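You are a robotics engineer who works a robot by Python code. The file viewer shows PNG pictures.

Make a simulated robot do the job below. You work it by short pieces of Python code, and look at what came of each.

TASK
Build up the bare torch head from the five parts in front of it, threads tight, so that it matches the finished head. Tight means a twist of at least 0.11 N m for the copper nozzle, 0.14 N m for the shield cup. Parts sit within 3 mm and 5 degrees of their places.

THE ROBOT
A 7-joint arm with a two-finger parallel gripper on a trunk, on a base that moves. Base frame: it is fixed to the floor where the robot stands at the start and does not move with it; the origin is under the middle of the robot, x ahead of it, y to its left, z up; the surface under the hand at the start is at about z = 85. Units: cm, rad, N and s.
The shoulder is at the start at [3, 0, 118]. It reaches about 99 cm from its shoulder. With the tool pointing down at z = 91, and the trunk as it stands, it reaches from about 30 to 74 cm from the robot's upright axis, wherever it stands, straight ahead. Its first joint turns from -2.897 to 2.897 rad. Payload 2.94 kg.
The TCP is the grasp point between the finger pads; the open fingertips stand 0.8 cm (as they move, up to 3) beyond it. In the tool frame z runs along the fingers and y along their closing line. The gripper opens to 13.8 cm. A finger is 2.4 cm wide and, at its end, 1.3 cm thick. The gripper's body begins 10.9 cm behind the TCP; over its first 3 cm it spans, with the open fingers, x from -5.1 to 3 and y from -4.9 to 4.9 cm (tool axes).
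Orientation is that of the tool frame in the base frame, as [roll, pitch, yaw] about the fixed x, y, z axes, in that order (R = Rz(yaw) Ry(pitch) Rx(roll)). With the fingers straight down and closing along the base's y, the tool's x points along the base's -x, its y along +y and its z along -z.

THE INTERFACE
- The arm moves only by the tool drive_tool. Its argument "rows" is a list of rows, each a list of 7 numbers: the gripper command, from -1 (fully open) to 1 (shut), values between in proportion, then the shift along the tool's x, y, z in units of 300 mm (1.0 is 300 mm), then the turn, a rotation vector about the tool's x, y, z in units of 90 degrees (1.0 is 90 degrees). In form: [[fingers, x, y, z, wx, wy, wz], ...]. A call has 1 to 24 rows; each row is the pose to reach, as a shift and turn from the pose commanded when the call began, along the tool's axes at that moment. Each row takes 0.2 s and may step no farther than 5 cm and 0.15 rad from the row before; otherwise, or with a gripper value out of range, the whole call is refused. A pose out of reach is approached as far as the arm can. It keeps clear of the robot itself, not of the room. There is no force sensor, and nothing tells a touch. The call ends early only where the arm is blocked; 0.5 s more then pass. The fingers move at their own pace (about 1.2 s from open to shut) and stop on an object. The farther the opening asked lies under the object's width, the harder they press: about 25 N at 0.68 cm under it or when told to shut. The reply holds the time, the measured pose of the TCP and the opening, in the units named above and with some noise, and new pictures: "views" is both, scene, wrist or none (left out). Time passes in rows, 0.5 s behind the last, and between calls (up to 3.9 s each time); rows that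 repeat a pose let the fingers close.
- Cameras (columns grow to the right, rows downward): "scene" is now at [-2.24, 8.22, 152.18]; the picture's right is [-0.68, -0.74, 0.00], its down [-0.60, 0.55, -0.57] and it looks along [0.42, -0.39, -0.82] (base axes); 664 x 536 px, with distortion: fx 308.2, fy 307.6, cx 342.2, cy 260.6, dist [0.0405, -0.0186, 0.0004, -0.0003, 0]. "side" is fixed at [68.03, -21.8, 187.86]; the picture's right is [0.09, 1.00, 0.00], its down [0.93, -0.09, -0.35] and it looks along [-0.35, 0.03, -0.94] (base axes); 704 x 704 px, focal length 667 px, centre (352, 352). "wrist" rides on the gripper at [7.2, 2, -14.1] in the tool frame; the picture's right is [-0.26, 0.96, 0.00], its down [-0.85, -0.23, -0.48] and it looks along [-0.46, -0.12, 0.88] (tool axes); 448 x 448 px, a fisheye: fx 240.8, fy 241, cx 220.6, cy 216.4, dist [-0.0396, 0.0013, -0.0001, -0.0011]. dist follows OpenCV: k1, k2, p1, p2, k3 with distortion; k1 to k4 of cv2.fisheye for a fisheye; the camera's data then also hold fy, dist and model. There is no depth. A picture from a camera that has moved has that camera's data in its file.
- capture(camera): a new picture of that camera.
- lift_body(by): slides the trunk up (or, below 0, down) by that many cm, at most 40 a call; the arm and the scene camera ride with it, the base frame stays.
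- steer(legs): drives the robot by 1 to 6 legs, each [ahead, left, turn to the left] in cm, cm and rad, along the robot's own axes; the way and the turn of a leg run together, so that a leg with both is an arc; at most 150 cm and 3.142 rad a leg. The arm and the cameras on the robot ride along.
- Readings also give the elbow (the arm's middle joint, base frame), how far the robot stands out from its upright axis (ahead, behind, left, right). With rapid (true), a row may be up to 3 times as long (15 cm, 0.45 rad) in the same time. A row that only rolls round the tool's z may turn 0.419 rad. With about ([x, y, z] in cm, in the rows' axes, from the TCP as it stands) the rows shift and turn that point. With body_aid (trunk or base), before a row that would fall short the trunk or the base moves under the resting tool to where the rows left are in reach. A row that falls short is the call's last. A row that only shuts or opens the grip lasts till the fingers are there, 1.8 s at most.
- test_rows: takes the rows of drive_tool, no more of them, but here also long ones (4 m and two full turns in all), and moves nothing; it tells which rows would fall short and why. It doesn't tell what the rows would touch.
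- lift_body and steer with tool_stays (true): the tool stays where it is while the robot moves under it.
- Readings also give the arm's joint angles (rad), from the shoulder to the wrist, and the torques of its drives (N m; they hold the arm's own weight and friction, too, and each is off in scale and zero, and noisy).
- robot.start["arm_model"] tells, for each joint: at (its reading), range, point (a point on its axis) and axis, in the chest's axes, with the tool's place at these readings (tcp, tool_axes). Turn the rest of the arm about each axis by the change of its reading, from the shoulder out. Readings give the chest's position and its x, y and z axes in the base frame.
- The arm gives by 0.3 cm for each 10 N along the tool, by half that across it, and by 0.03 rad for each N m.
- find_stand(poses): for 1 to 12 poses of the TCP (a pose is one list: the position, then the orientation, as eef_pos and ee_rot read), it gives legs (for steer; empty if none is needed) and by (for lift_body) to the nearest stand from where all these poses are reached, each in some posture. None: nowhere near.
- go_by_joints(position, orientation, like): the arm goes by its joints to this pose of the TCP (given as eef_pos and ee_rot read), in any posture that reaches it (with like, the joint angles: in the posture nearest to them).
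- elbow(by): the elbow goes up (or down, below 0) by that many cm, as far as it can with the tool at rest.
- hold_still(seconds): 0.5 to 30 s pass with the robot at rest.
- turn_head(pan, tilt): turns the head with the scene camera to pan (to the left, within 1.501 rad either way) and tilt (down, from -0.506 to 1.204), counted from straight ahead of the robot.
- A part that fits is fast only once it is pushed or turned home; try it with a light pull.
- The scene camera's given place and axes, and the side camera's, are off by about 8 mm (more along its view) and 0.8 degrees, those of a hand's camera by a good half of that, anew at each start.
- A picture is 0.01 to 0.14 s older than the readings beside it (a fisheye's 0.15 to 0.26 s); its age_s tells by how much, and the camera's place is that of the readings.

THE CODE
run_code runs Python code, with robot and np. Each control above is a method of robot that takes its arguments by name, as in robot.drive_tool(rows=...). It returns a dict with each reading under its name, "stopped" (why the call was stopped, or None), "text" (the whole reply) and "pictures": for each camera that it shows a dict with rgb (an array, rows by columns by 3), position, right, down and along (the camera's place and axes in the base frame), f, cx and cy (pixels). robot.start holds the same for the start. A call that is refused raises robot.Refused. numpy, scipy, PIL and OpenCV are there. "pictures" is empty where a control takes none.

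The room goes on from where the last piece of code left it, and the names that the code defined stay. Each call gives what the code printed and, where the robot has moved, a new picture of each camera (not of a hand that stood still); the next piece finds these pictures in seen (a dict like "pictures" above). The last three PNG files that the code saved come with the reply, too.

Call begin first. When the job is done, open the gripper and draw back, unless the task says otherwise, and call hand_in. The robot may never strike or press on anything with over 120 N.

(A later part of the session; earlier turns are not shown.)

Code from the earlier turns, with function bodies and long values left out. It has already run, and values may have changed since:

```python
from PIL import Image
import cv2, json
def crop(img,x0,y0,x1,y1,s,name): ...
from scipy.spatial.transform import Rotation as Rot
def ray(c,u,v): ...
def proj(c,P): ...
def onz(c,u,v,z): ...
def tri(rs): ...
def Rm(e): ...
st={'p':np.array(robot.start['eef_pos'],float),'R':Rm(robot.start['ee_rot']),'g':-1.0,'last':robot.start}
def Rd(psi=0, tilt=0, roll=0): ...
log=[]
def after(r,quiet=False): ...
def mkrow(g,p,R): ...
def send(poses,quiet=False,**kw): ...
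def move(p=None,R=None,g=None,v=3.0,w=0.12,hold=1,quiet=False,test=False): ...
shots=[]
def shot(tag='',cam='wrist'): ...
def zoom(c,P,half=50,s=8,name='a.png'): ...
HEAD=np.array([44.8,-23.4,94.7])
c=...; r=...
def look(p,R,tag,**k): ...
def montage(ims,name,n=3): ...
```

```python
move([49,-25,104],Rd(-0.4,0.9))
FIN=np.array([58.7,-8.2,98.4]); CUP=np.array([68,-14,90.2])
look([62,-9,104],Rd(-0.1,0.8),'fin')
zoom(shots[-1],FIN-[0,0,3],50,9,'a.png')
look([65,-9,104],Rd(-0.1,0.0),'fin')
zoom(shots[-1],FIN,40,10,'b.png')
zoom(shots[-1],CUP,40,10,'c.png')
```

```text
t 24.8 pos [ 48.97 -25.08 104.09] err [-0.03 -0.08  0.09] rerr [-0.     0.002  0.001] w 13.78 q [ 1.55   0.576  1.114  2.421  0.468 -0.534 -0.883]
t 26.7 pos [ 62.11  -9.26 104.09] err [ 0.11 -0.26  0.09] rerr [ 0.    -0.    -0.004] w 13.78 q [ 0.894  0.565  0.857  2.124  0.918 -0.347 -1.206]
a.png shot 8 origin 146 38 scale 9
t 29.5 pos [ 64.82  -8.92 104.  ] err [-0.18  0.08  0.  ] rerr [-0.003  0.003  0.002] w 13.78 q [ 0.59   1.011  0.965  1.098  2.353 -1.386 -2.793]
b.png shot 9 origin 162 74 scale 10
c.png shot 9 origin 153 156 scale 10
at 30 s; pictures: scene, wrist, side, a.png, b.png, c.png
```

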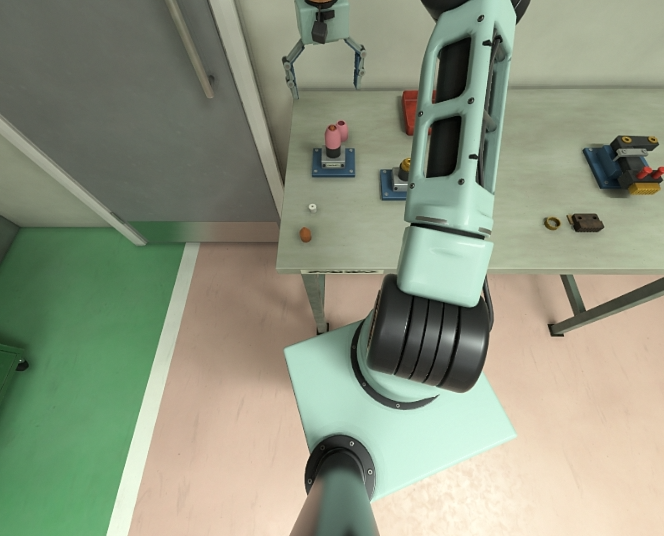

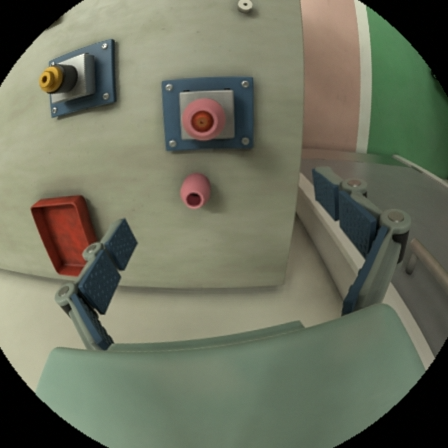

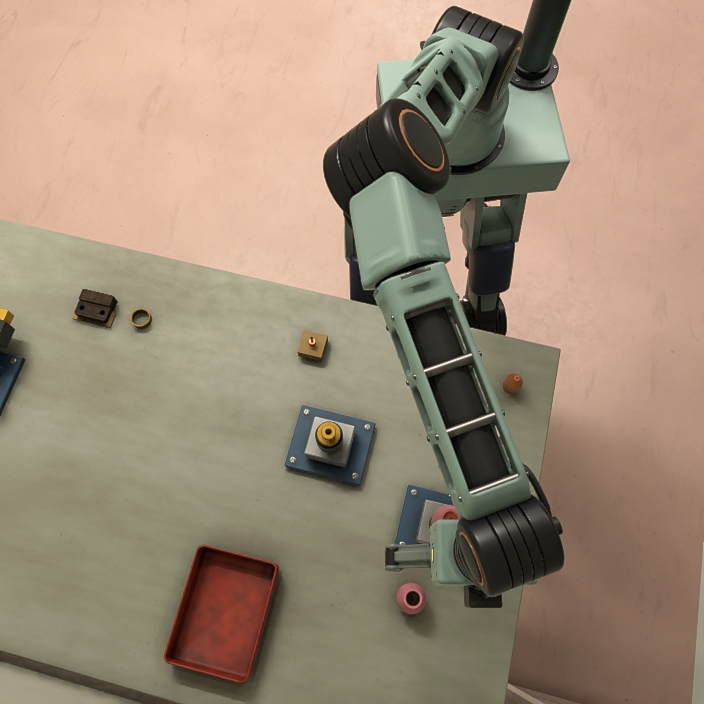

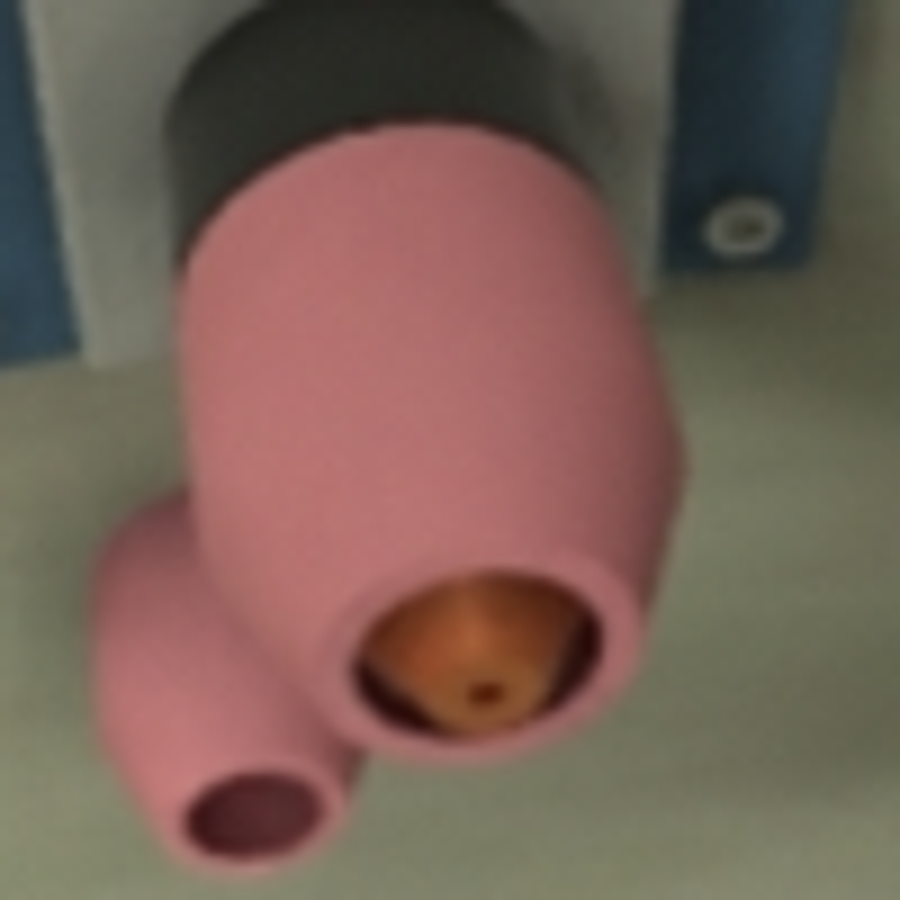

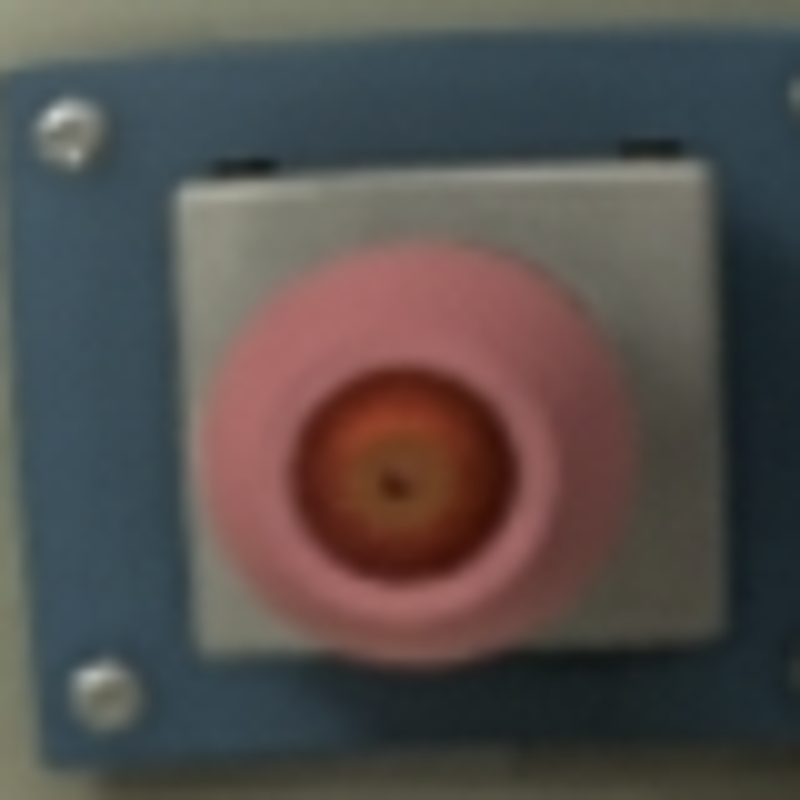

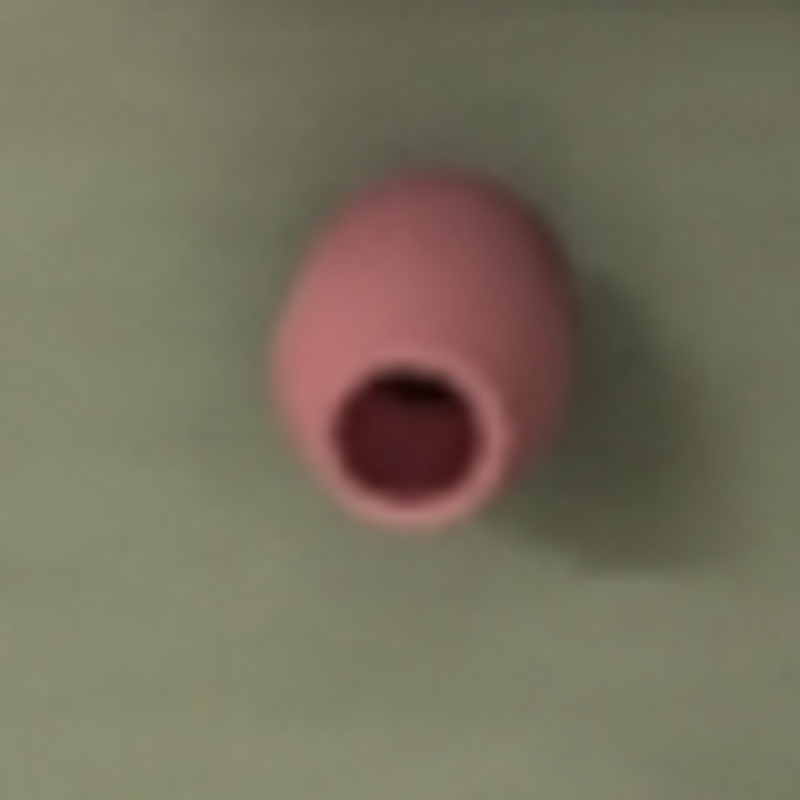

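```python
move([60,-9,112])
move([48,-12,116])
def gbj(p,R,like):
    r=robot.go_by_joints(position=[float(x) for x in p],orientation=[float(x) for x in Rot.from_matrix(R).as_euler('xyz')],like=like)
    st['p']=np.array(p,float); st['R']=R
    return after(r)
gbj([46,-5,114],Rd(0),[0.1,0.3,0,1.8,0,1.0,-0.1])
NOZ=np.array([38,5.9,89.]); WH=np.array([45.5,1.9,88.])
look([46,3,96],Rd(0),'noz')
zoom(shots[-1],NOZ,40,10,'a.png'); zoom(shots[-1],WH,40,10,'b.png')
```

```text
t 31.4 pos [ 60.04  -8.95 111.97] err [ 0.04  0.05 -0.03] rerr [-0.     0.001  0.   ] w 13.78 q [ 0.747  0.857  1.127  1.257  2.382 -1.466 -2.745]
t 32.9 pos [ 48.02 -11.97 116.  ] err [0.02 0.03 0.  ] rerr [-0.     0.001  0.   ] w 13.78 q [ 1.236  0.763  1.532  1.662  2.374 -1.478 -2.672]
Traceback (most recent call last):
  File "code8", line 8, in <module>
    gbj([46,-5,114],Rd(0),[0.1,0.3,0,1.8,0,1.0,-0.1])
    ~~~^^^^^^^^^^^^^^^^^^^^^^^^^^^^^^^^^^^^^^^^^^^^^^
  File "code8", line 5, in gbj
    r=robot.go_by_joints(position=[float(x) for x in p],orientation=[float(x) for x in Rot.from_matrix(R).as_euler('xyz')],like=like)
Refused: it found no way there; nothing moved
at 33 s; pictures: scene, wrist, side
```

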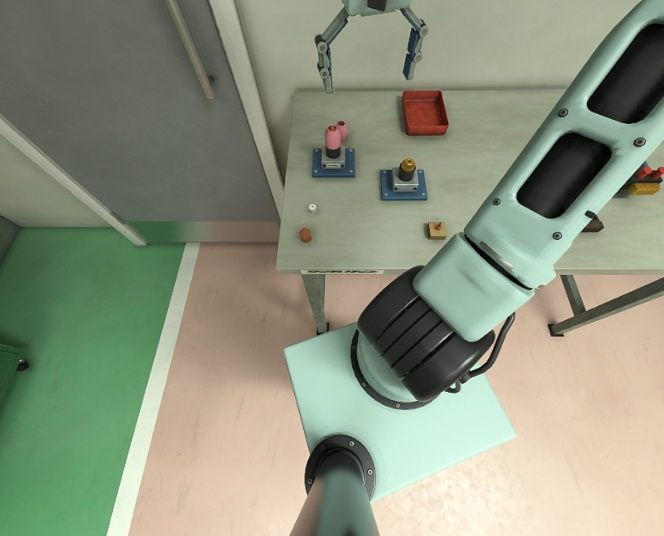

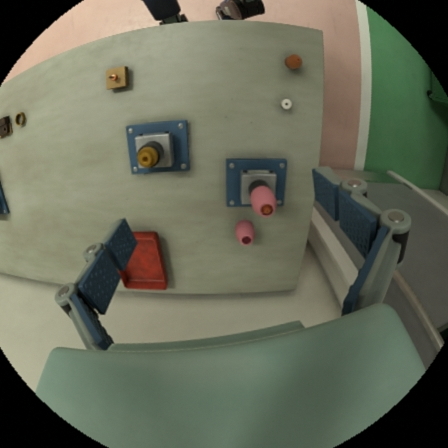

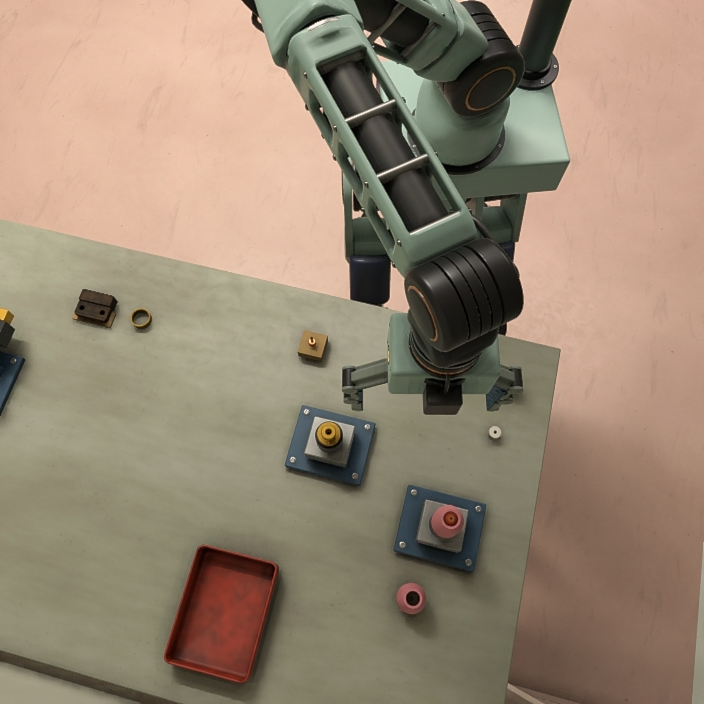

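```python
AM=robot.start['arm_model']
def fk(q,chest=None,full=False):
    chest=np.array(st['last']['chest position']) if chest is None else chest
    R=np.eye(3);t=np.zeros(3);pts=[]
    for i in range(7):
        a=np.array(AM['axis'][i]);a=a/np.linalg.norm(a);pp=np.array(AM['point'][i])
        pts.append(R@pp+t+chest)
        Ri=Rot.from_rotvec(a*(q[i]-AM['at'][i])).as_matrix()
        t=R@(pp-Ri@pp)+t; R=R@Ri
    P=R@np.array(AM['tcp'])+t+chest; Rt=R@np.array(AM['tool_axes']).T
    u,_,vt=np.linalg.svd(Rt); Rt=u@vt
    return (P,Rt,pts) if full else (P,Rt)
q=np.array(st['last']['joint angles']); print(fk(q))
for L in log:
    print(fk(L[2]['joint angles'],np.array(L[2]['chest position']))[0]-L[2]['eef_pos'], L[2]['chest position'])
for qq in [[0.9,0.4,0.9,1.9,2.0,-0.7,-2.3],[0.6,0.3,0.4,2.0,1.2,-0.0,-1.5],[0.4,0.2,0.2,1.9,0.4,0.6,-0.7]]:
    P,R=fk(qq); print(P,R[:,2],R[:,0])
```

```text
(array([ 48.036, -12.076, 116.072]), array([[-0.995,  0.099,  0.   ],
       [ 0.099,  0.995, -0.001],
       [-0.001, -0.001, -1.   ]]))
[ 0.019 -0.109  0.131] [0.04, 0.0, 118.08]
[0.059 0.082 0.056] [-0.01, 0.05, 117.96]
[0.059 0.072 0.056] [-0.0, 0.05, 117.96]
[0.065 0.064 0.031] [-0.0, 0.05, 117.96]
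[0.044 0.02  0.031] [-0.0, 0.05, 117.96]
[0.059 0.042 0.037] [-0.0, 0.05, 117.96]
[0.036 0.01  0.037] [-0.0, 0.05, 117.96]
[0.052 0.067 0.032] [-0.0, 0.05, 117.96]
[0.052 0.057 0.032] [-0.0, 0.05, 117.96]
[0.066 0.109 0.023] [0.01, 0.05, 117.96]
[ 0.083 -0.037  0.086] [-0.0, 0.05, 117.96]
[0.102 0.112 0.206] [-0.0, 0.05, 117.96]
[0.102 0.142 0.186] [-0.0, 0.05, 117.96]
[ 0.095 -0.01   0.067] [0.01, 0.05, 117.97]
[ 0.103 -0.007  0.077] [-0.0, 0.05, 117.97]
[ 0.115  0.084 -0.018] [0.01, 0.03, 117.95]
[-0.068  0.12   0.095] [0.01, -0.05, 118.08]
[-0.09   0.097  0.125] [0.02, -0.05, 118.08]
[ 0.181 -0.073  0.098] [-0.01, -0.05, 118.04]
[ 0.168 -0.053  0.064] [0.02, -0.05, 118.04]
[-0.062 -0.061  0.147] [0.01, -0.04, 118.12]
[ 0.016 -0.106  0.072] [0.02, -0.06, 118.13]
[ 59.17  -17.465 113.124] [ 0.474 -0.38  -0.794] [-0.849  0.042 -0.527]
[ 64.341 -13.036 114.045] [ 0.759 -0.09  -0.645] [-0.651 -0.072 -0.756]
[ 57.82   -5.147 114.915] [ 0.495  0.157 -0.854] [-0.841 -0.16  -0.517]
at 33 s; pictures: none, as the robot has not moved
```

```python
for qq in [[0.9,0.4,0.9,1.9,2.0,-0.7,-2.3],[0.6,0.3,0.4,2.0,1.2,0.1,-1.5],[0.3,0.2,0.1,1.9,0.3,0.7,-0.6]]:
    P,R=fk(qq); gbj(P,R,qq)
NOZ=np.array([38,5.9,89.]); WH=np.array([45.5,1.9,88.])
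move([46,3,110],Rd(0))
look([46,3,96],Rd(0),'noz')
zoom(shots[-1],NOZ,40,10,'a.png'); zoom(shots[-1],WH,40,10,'b.png')
```

```text
t 34.6 pos [ 59.13 -17.55 113.02] err [-0.04  -0.085 -0.104] rerr [0.003 0.003 0.003] w 13.78 q [ 0.918  0.407  0.922  1.894  2.004 -0.71  -2.314]
t 36.3 pos [ 64.13 -10.42 113.58] err [-0.042 -0.083 -0.011] rerr [-0.001 -0.005 -0.002] w 13.78 q [ 0.576  0.295  0.37   2.002  1.267  0.105 -1.562]
t 38.1 pos [ 54.88  -5.29 113.05] err [-0.089  0.042 -0.109] rerr [ 0.002 -0.001  0.004] w 13.78 q [ 0.271  0.199  0.061  1.897  0.318  0.705 -0.62 ]
t 39.8 pos [ 46.04   3.02 110.05] err [0.04 0.02 0.05] rerr [-0.001  0.002  0.001] w 13.78 q [-0.019  0.227  0.058  1.885 -0.014  1.03   0.082]
t 41.5 pos [46.05  2.94 95.93] err [ 0.05 -0.06 -0.07] rerr [0.001 0.002 0.001] w 13.78 q [-0.005  0.461  0.075  2.023 -0.052  0.66   0.113]
a.png shot 10 origin 189 48 scale 10
b.png shot 10 origin 169 135 scale 10
at 42 s; pictures: scene, wrist, side, a.png, b.png
```

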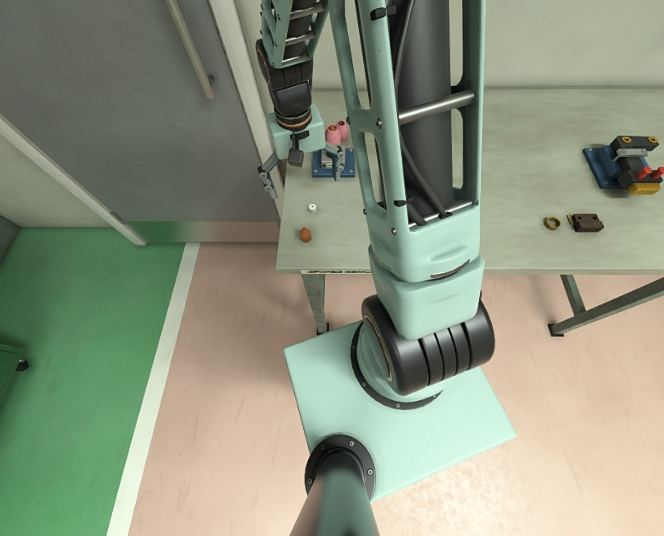

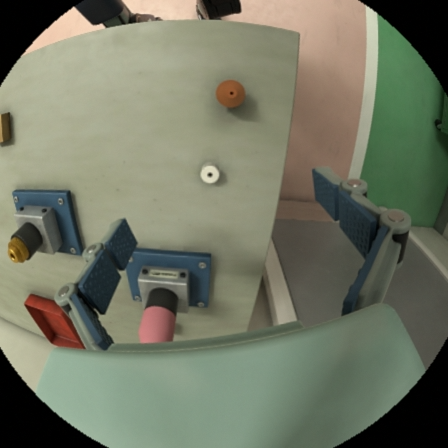

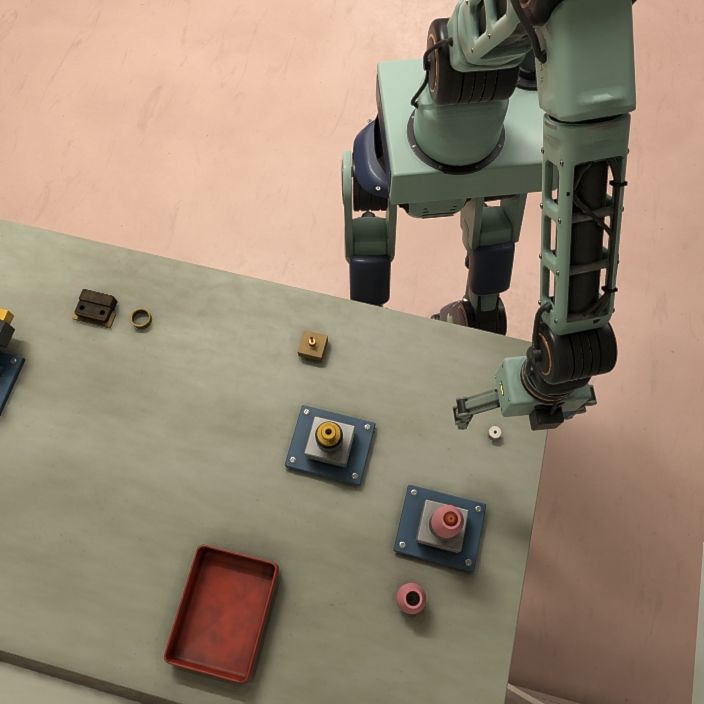

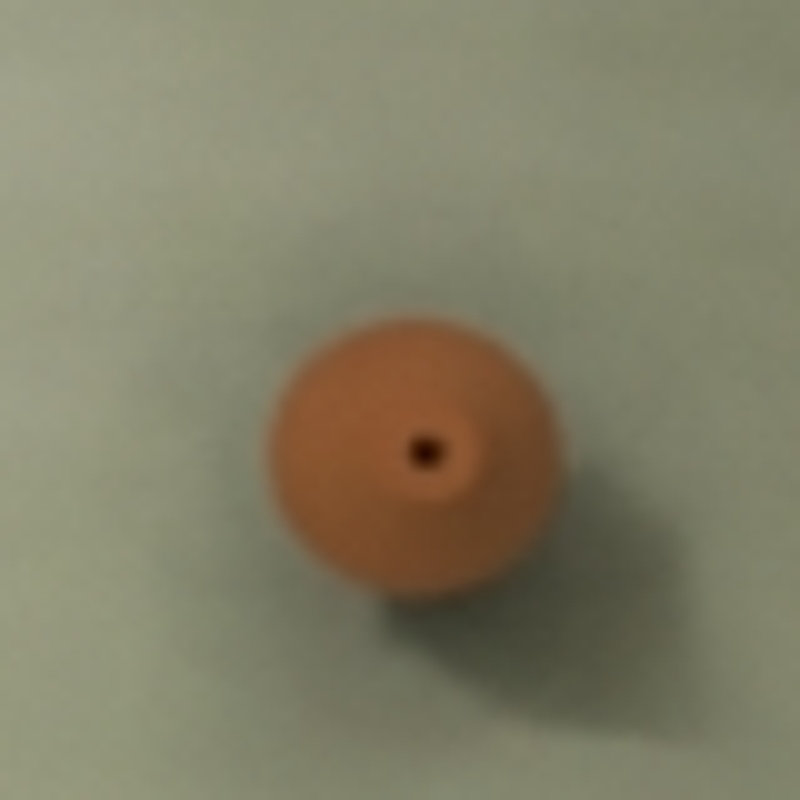

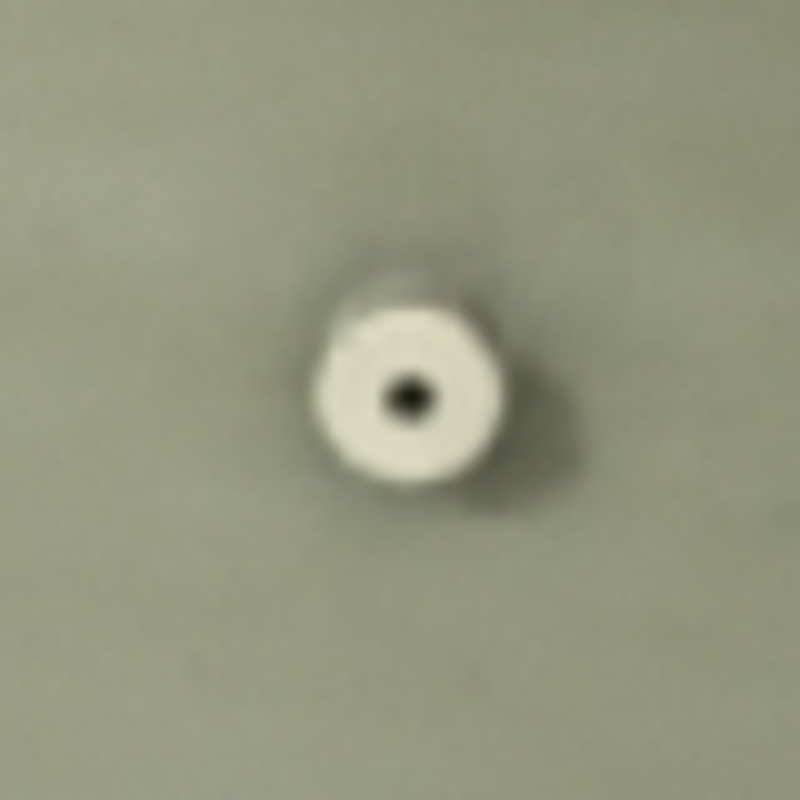

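```python
move([42,5,101],Rd(np.pi/2))
look([42,5,97],Rd(np.pi/2),'noz')
print(move([42,9,93],Rd(np.pi/2,0.85),test=True))
move([42,9,98],Rd(np.pi/2,0.85))
look([42,9,93],Rd(np.pi/2,0.85),'noz')
zoom(shots[-1],NOZ-[0,0,2],40,10,'a.png'); zoom(shots[-1],WH-[0,0,1.5],40,10,'b.png')
```

```text
t 45.2 pos [ 41.98   5.17 101.06] err [-0.02  0.17  0.06] rerr [ 0.001 -0.005  0.007] w 13.78 q [ 0.276  0.3    0.457  2.126 -0.195  0.749 -1.271]
t 46.2 pos [41.93  5.01 97.17] err [-0.07  0.01  0.17] rerr [-0.001  0.001  0.003] w 13.78 q [ 0.241  0.391  0.421  2.149 -0.258  0.649 -1.215]
every row is in reach
t 48.7 pos [42.12  8.97 97.99] err [ 0.12 -0.03 -0.01] rerr [-0.001 -0.003 -0.001] w 13.78 q [ 1.023  0.822  0.894  2.119  0.33   0.7   -2.096]
t 49.8 pos [41.91  9.01 92.87] err [-0.09  0.01 -0.13] rerr [-0.001 -0.003 -0.001] w 13.78 q [ 0.979  0.944  0.826  2.103  0.281  0.613 -2.136]
a.png shot 12 origin 212 61 scale 10
b.png shot 12 origin 73 53 scale 10
at 50 s; pictures: scene, wrist, side, a.png, b.png
```

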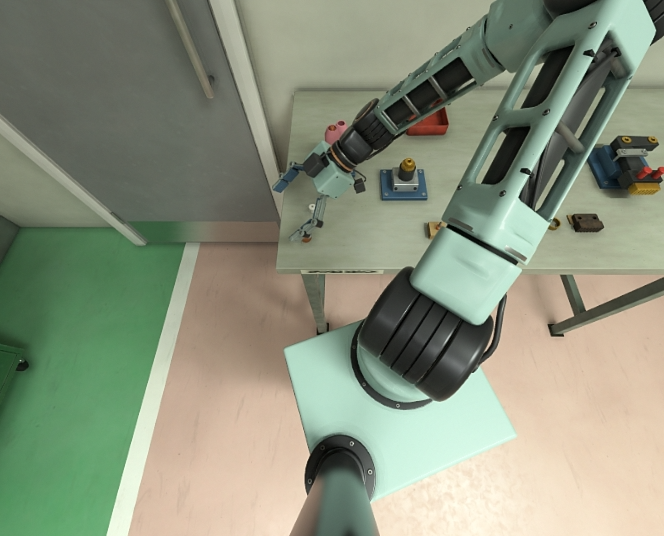

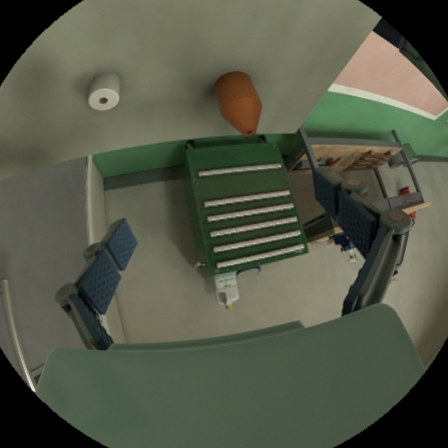

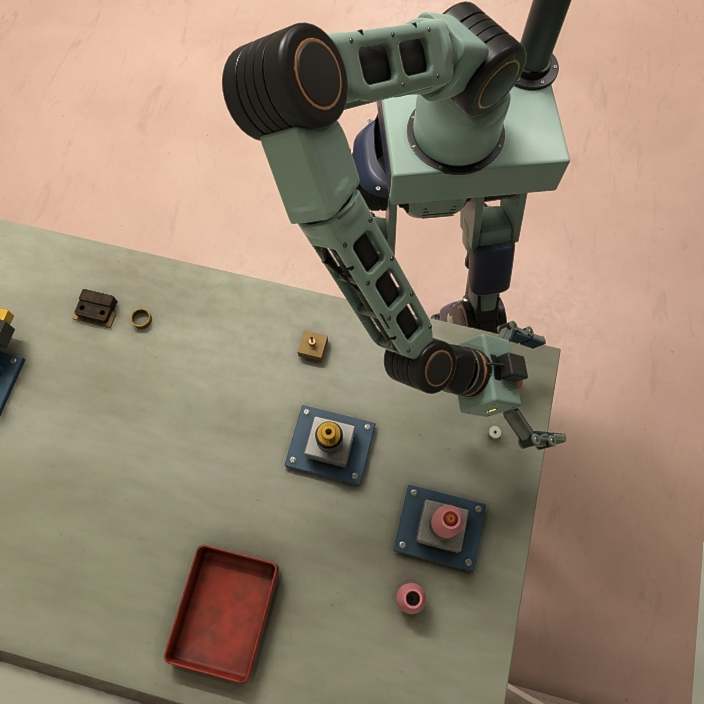

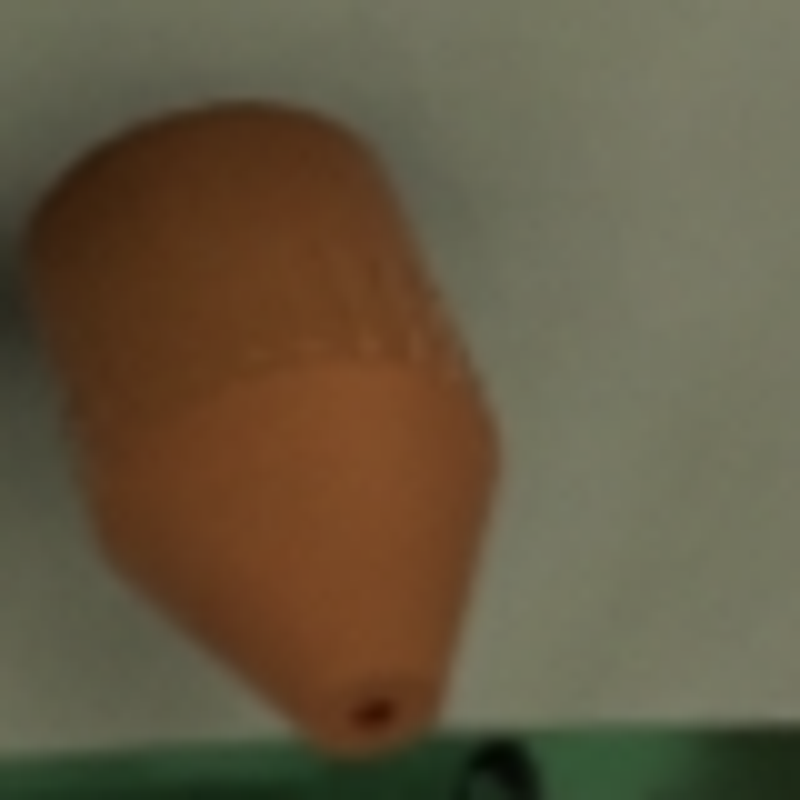

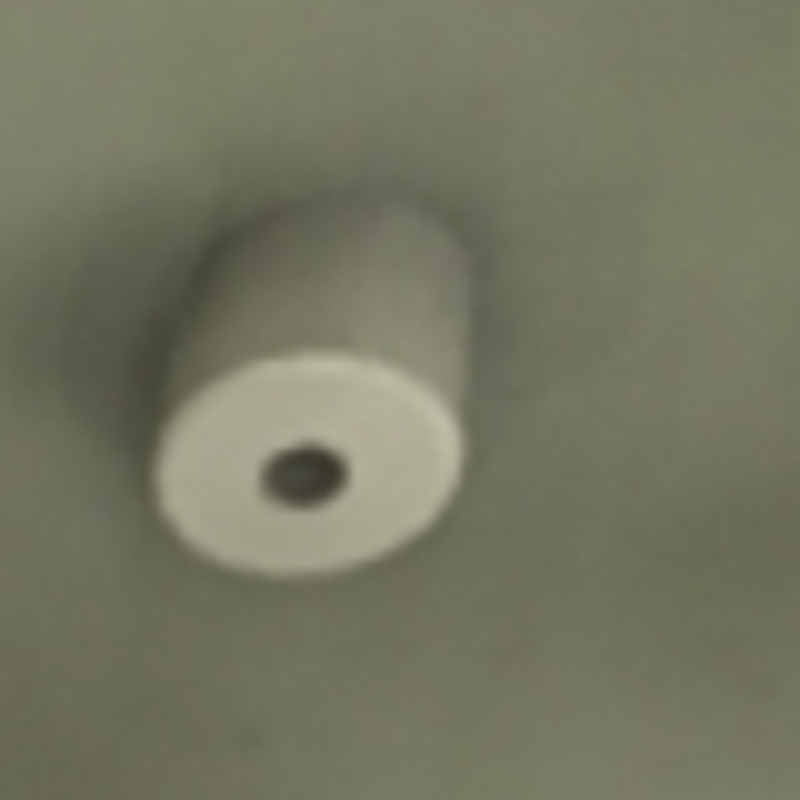

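```python
move([42,9,104])
EL=np.array([28.2,-24.9,88.9]); BR=np.array([21,-52.2,87.])
move([30,-20,104],Rd(np.pi/2,0.3))
look([29,-20,97],Rd(np.pi/2,0.0),'el')
move([28,-19,98],Rd(np.pi/2,0.85))
look([28,-19,93],Rd(np.pi/2,0.85),'el')
zoom(shots[-1],EL-[0,0,1],40,10,'a.png'); zoom(shots[-2],EL-[0,0,1],40,10,'b.png')
```

```text
t 51.6 pos [ 42.03   8.98 103.86] err [ 0.03 -0.02 -0.14] rerr [-0.003 -0.002 -0.002] w 13.78 q [ 1.1    0.686  1.002  2.115  0.372  0.815 -2.026]
t 54.4 pos [ 30.19 -19.98 103.92] err [ 0.19  0.02 -0.08] rerr [-0.    -0.001 -0.   ] w 13.78 q [ 1.51   0.321  0.805  2.117 -0.003  0.997 -2.278]
t 55.5 pos [ 28.83 -19.9   97.02] err [-0.17  0.1   0.02] rerr [ 0.     0.008 -0.003] w 13.78 q [ 1.264  0.29   0.663  2.36  -0.332  0.581 -1.908]
t 58.3 pos [ 28.02 -18.99  98.06] err [0.02 0.01 0.06] rerr [-0.003  0.002 -0.001] w 13.78 q [ 1.571  0.829  0.726  1.906  0.012  1.248 -2.417]
t 59.3 pos [ 27.98 -19.    92.92] err [-0.02  0.   -0.08] rerr [0.001 0.001 0.001] w 13.78 q [ 1.532  0.941  0.672  1.885 -0.037  1.171 -2.431]
a.png shot 14 origin 138 63 scale 10
b.png shot 13 origin 173 84 scale 10
at 60 s; pictures: scene, wrist, side, a.png, b.png
```

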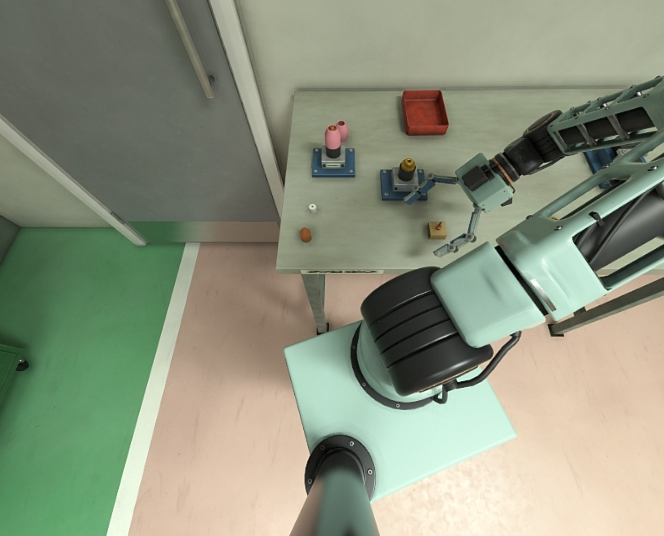

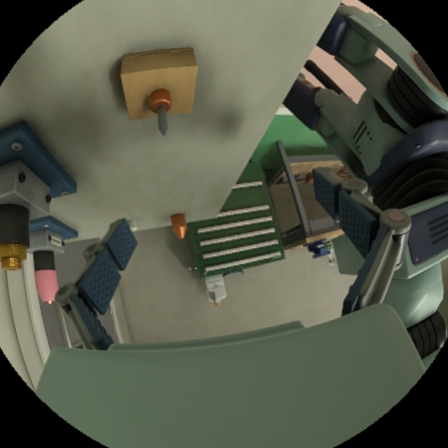

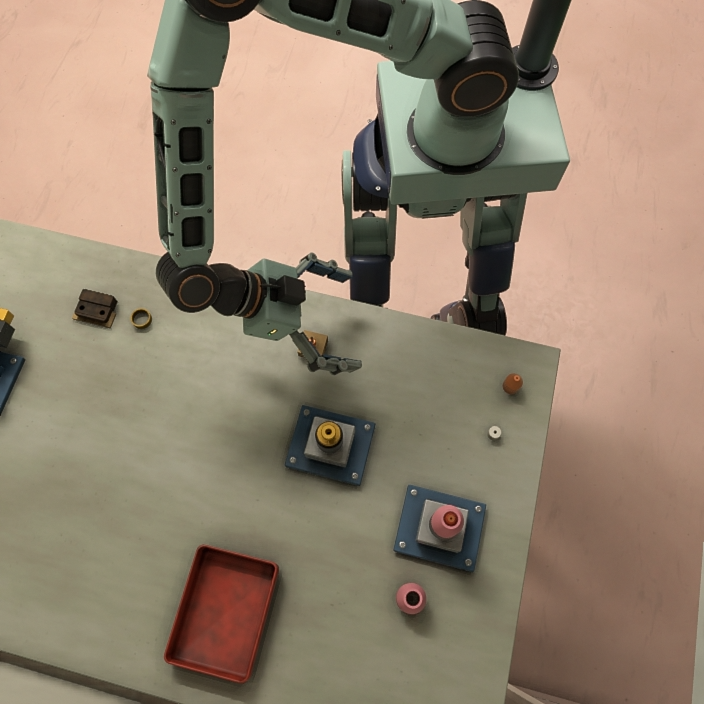

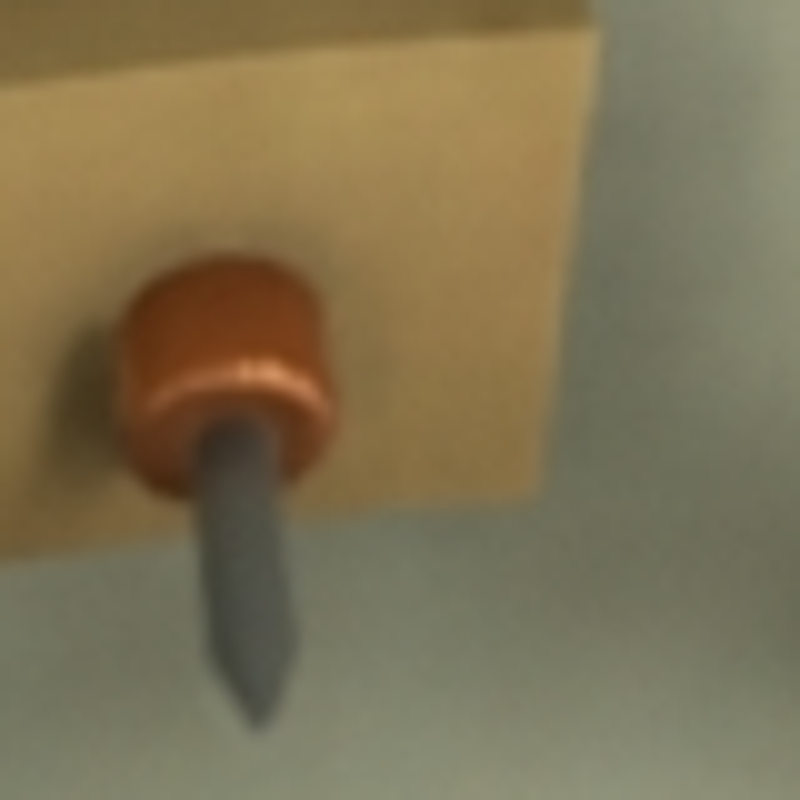

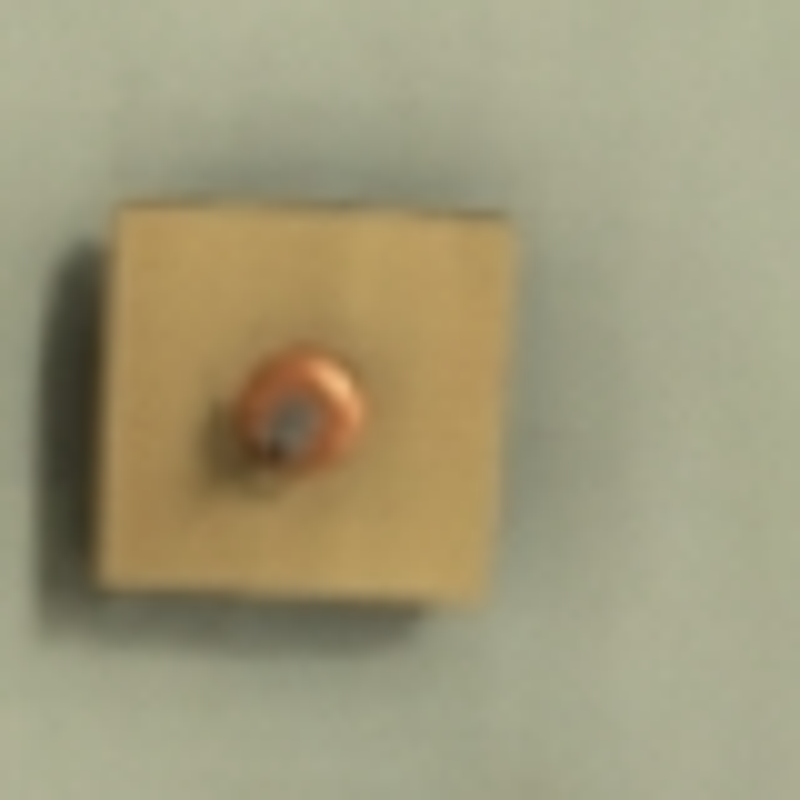

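```python
move([28,-19,102])
move([26,-40,104],Rd(0.5,0.2))
look([25,-51,98],Rd(0.3,0.0),'br')
look([26,-50,95],Rd(0.5,0.75),'br')
zoom(shots[-1],BR-[0,0,1],40,10,'a.png'); zoom(shots[-2],BR-[0,0,1],40,10,'b.png')
```

```text
t 60.7 pos [ 27.94 -18.84 102.11] err [-0.06  0.16  0.11] rerr [-0.007  0.002 -0.002] w 13.78 q [ 1.6    0.738  0.771  1.911  0.059  1.323 -2.407]
t 63.4 pos [ 26.08 -40.01 104.  ] err [ 0.08 -0.01  0.  ] rerr [0.003 0.003 0.   ] w 13.78 q [ 1.524  0.426  0.443  1.852  0.026  0.913 -1.628]
t 64.9 pos [ 25.03 -51.11  97.91] err [ 0.03 -0.11 -0.09] rerr [ 0.002 -0.001  0.003] w 13.78 q [ 1.342  0.709  0.26   1.522 -0.208  0.939 -1.321]
t 67.3 pos [ 26.24 -50.03  95.2 ] err [ 0.24 -0.03  0.2 ] rerr [-0.006 -0.003  0.001] w 13.78 q [ 1.84   1.056  0.639  1.37   0.175  1.101 -2.014]
a.png shot 16 origin 149 27 scale 10
b.png shot 15 origin 171 90 scale 10
at 68 s; pictures: scene, wrist, side, a.png, b.png
```

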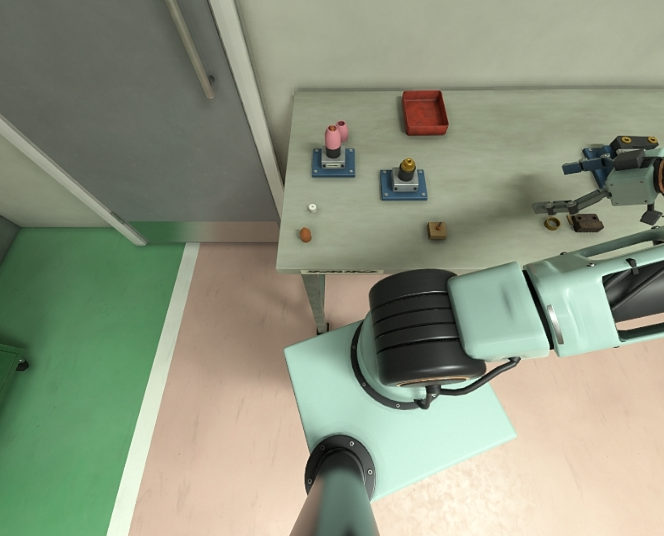

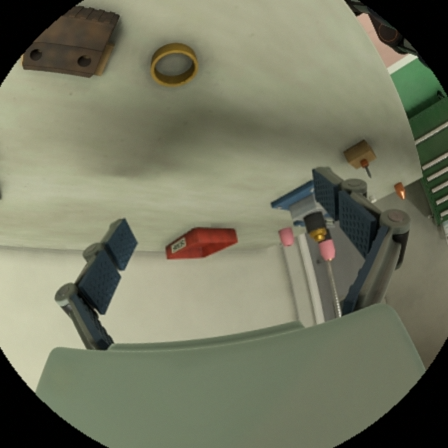

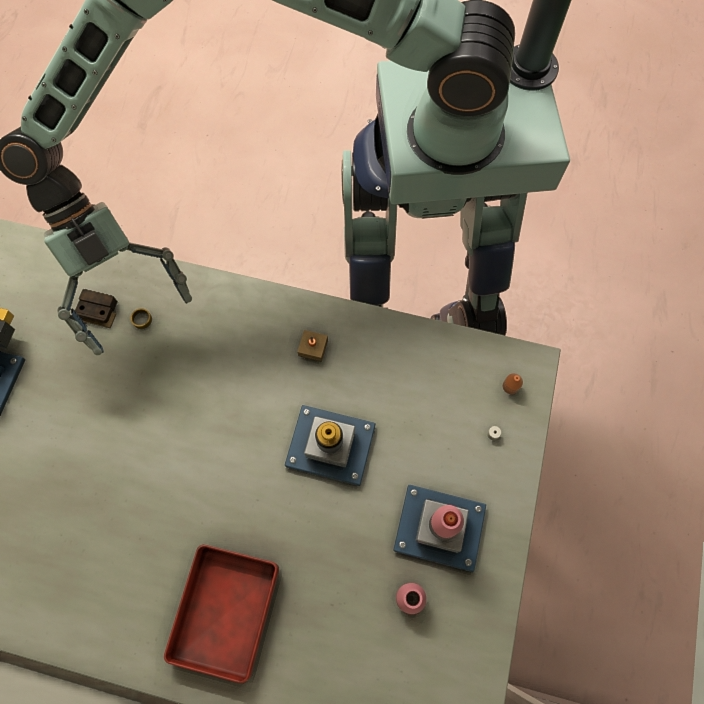

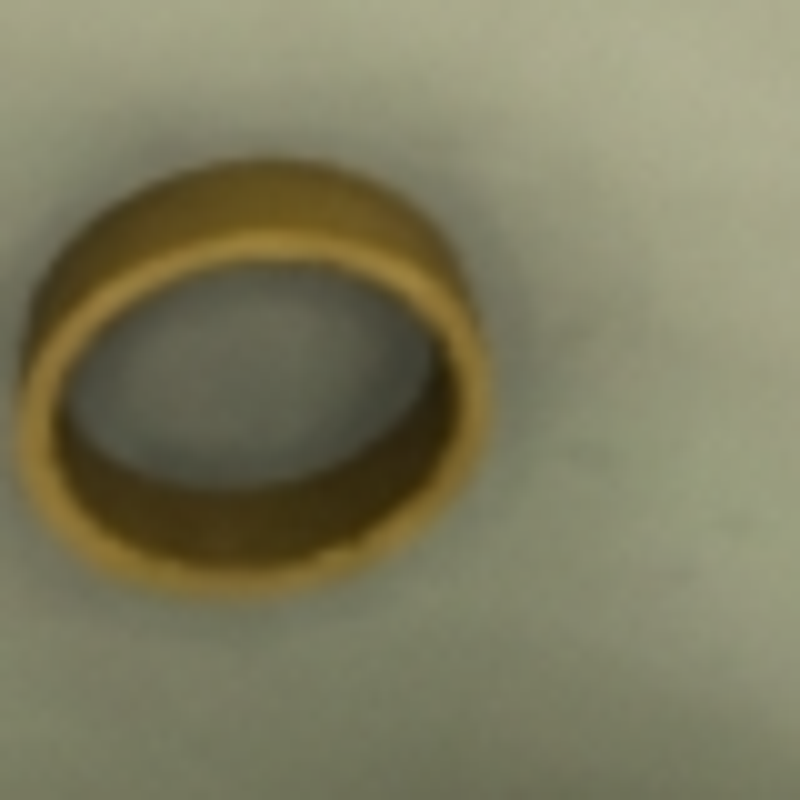

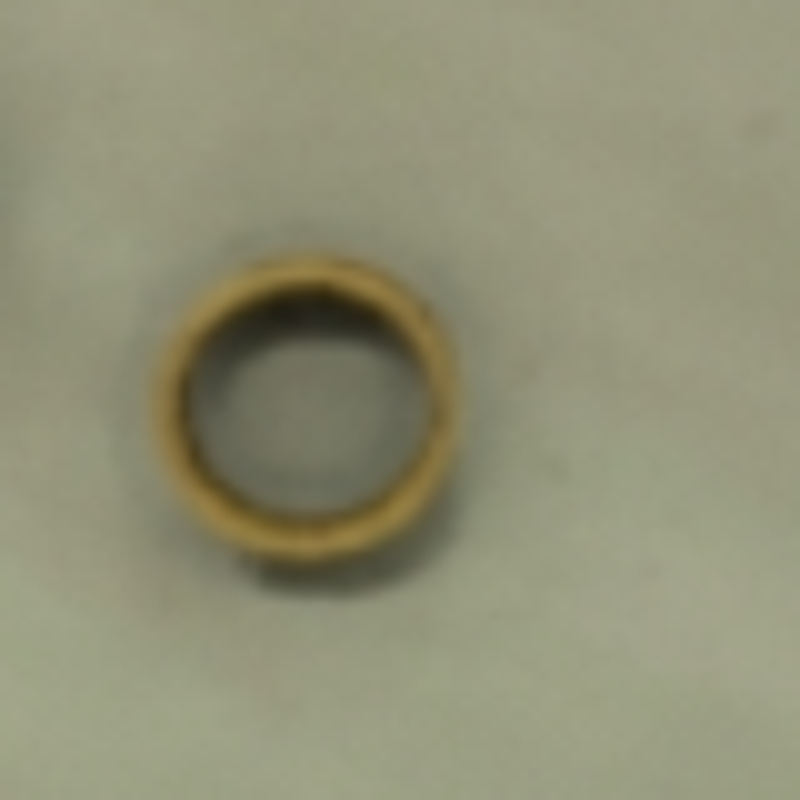

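```python
from scipy.optimize import least_squares
HE=np.zeros(6)
def cor(c,he=None):
    he=HE if he is None else he
    if c.get('model')!='fisheye': return c
    Rc=np.stack([c['right'],c['down'],c['along']],1); u,_,vt=np.linalg.svd(Rc); Rc=u@vt
    Rn=Rc@Rot.from_rotvec(he[3:]).as_matrix()
    d=dict(c); d['position']=c['position']+Rc@he[:3]; d['right'],d['down'],d['along']=Rn.T
    return d
# initial screw positions from shot 0 / 9 / side
scr0=[(182.5,130),(261,135.5),(181,187.5),(253.5,192.3)]
PTS={}
for i,uv in enumerate(scr0): PTS['h%d'%i]=onz(shots[0],*uv,86.2)
for i,uv in enumerate([(169,87),(246.5,83),(172.5,143.5),(245.5,141)]): PTS['f%d'%i]=onz(shots[9],*uv,86.2)
print(PTS)
def screw(c,uv,rad):
    img=c['rgb'].astype(float)
    u,v=uv
    for it in range(4):
        x0,y0=int(round(u))-rad,int(round(v))-rad
        if x0<0 or y0<0 or x0+2*rad+1>448 or y0+2*rad+1>448: return None
        w=img[y0:y0+2*rad+1,x0:x0+2*rad+1]
        yy,xx=np.mgrid[y0:y0+2*rad+1,x0:x0+2*rad+1]
        f=w[...,0]/(w[...,2]+5)
        m=np.hypot(xx-u,yy-v)<=rad
        wt=np.clip((f-0.68)/0.17,0,1)*m
        if wt.sum()<4: return None
        u,v=(wt*xx).sum()/wt.sum(),(wt*yy).sum()/wt.sum()
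    edge=(np.hypot(xx-u,yy-v)>rad-1)&m
    return np.array([u,v]),wt.sum(),wt[edge].mean()
def collect():
    obs=[]
    for c in shots:
        if c['cam']!='wrist': continue
        cc=cor(c)
        for k,P in PTS.items():
            if k[0] not in 'hf': continue
            uv=proj(cc,P)[0]; d=np.linalg.norm(P-cc['position'])
            if d>42 or np.hypot(uv[0]-220,uv[1]-216)>235: continue
            rad=int(round(240*0.75/d))+1
            s=screw(c,uv,rad)
            if s is None: continue
            if s[2]<0.08 and np.linalg.norm(s[0]-uv)<6: obs.append((c['id'],k,s[0]))
    return obs
obs=collect(); print(len(obs))
ims=[]
for i,k,uv in obs:
    im=zoom(shots[i],uv,10,6,None); a=np.array(im); x0=int(round(uv[0]))-10;y0=int(round(uv[1]))-10
    cv2.circle(a,(int((uv[0]-x0+.5)*6),int((uv[1]-y0+.5)*6)),2,(255,0,0),-1); cv2.putText(a,'%d %s'%(i,k),(2,12),0,0.45,(255,255,0),1); ims.append(Image.fromarray(a))
montage(ims,'a.png',10)
zoom(shots[16],(200,240),45,10,None).rotate(180).save('b.png')
```

```text
{'h0': array([ 39.966, -27.112,  86.2  ]), 'h1': array([ 43.203, -17.847,  86.2  ]), 'h2': array([ 47.321, -29.718,  86.2  ]), 'h3': array([ 50.564, -20.468,  86.2  ]), 'f0': array([ 53.865, -11.986,  86.2  ]), 'f1': array([57.129, -2.527, 86.2  ]), 'f2': array([ 61.279, -14.617,  86.2  ]), 'f3': array([64.557, -5.356, 86.2  ])}
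31
at 68 s; pictures: a.png, b.png
```

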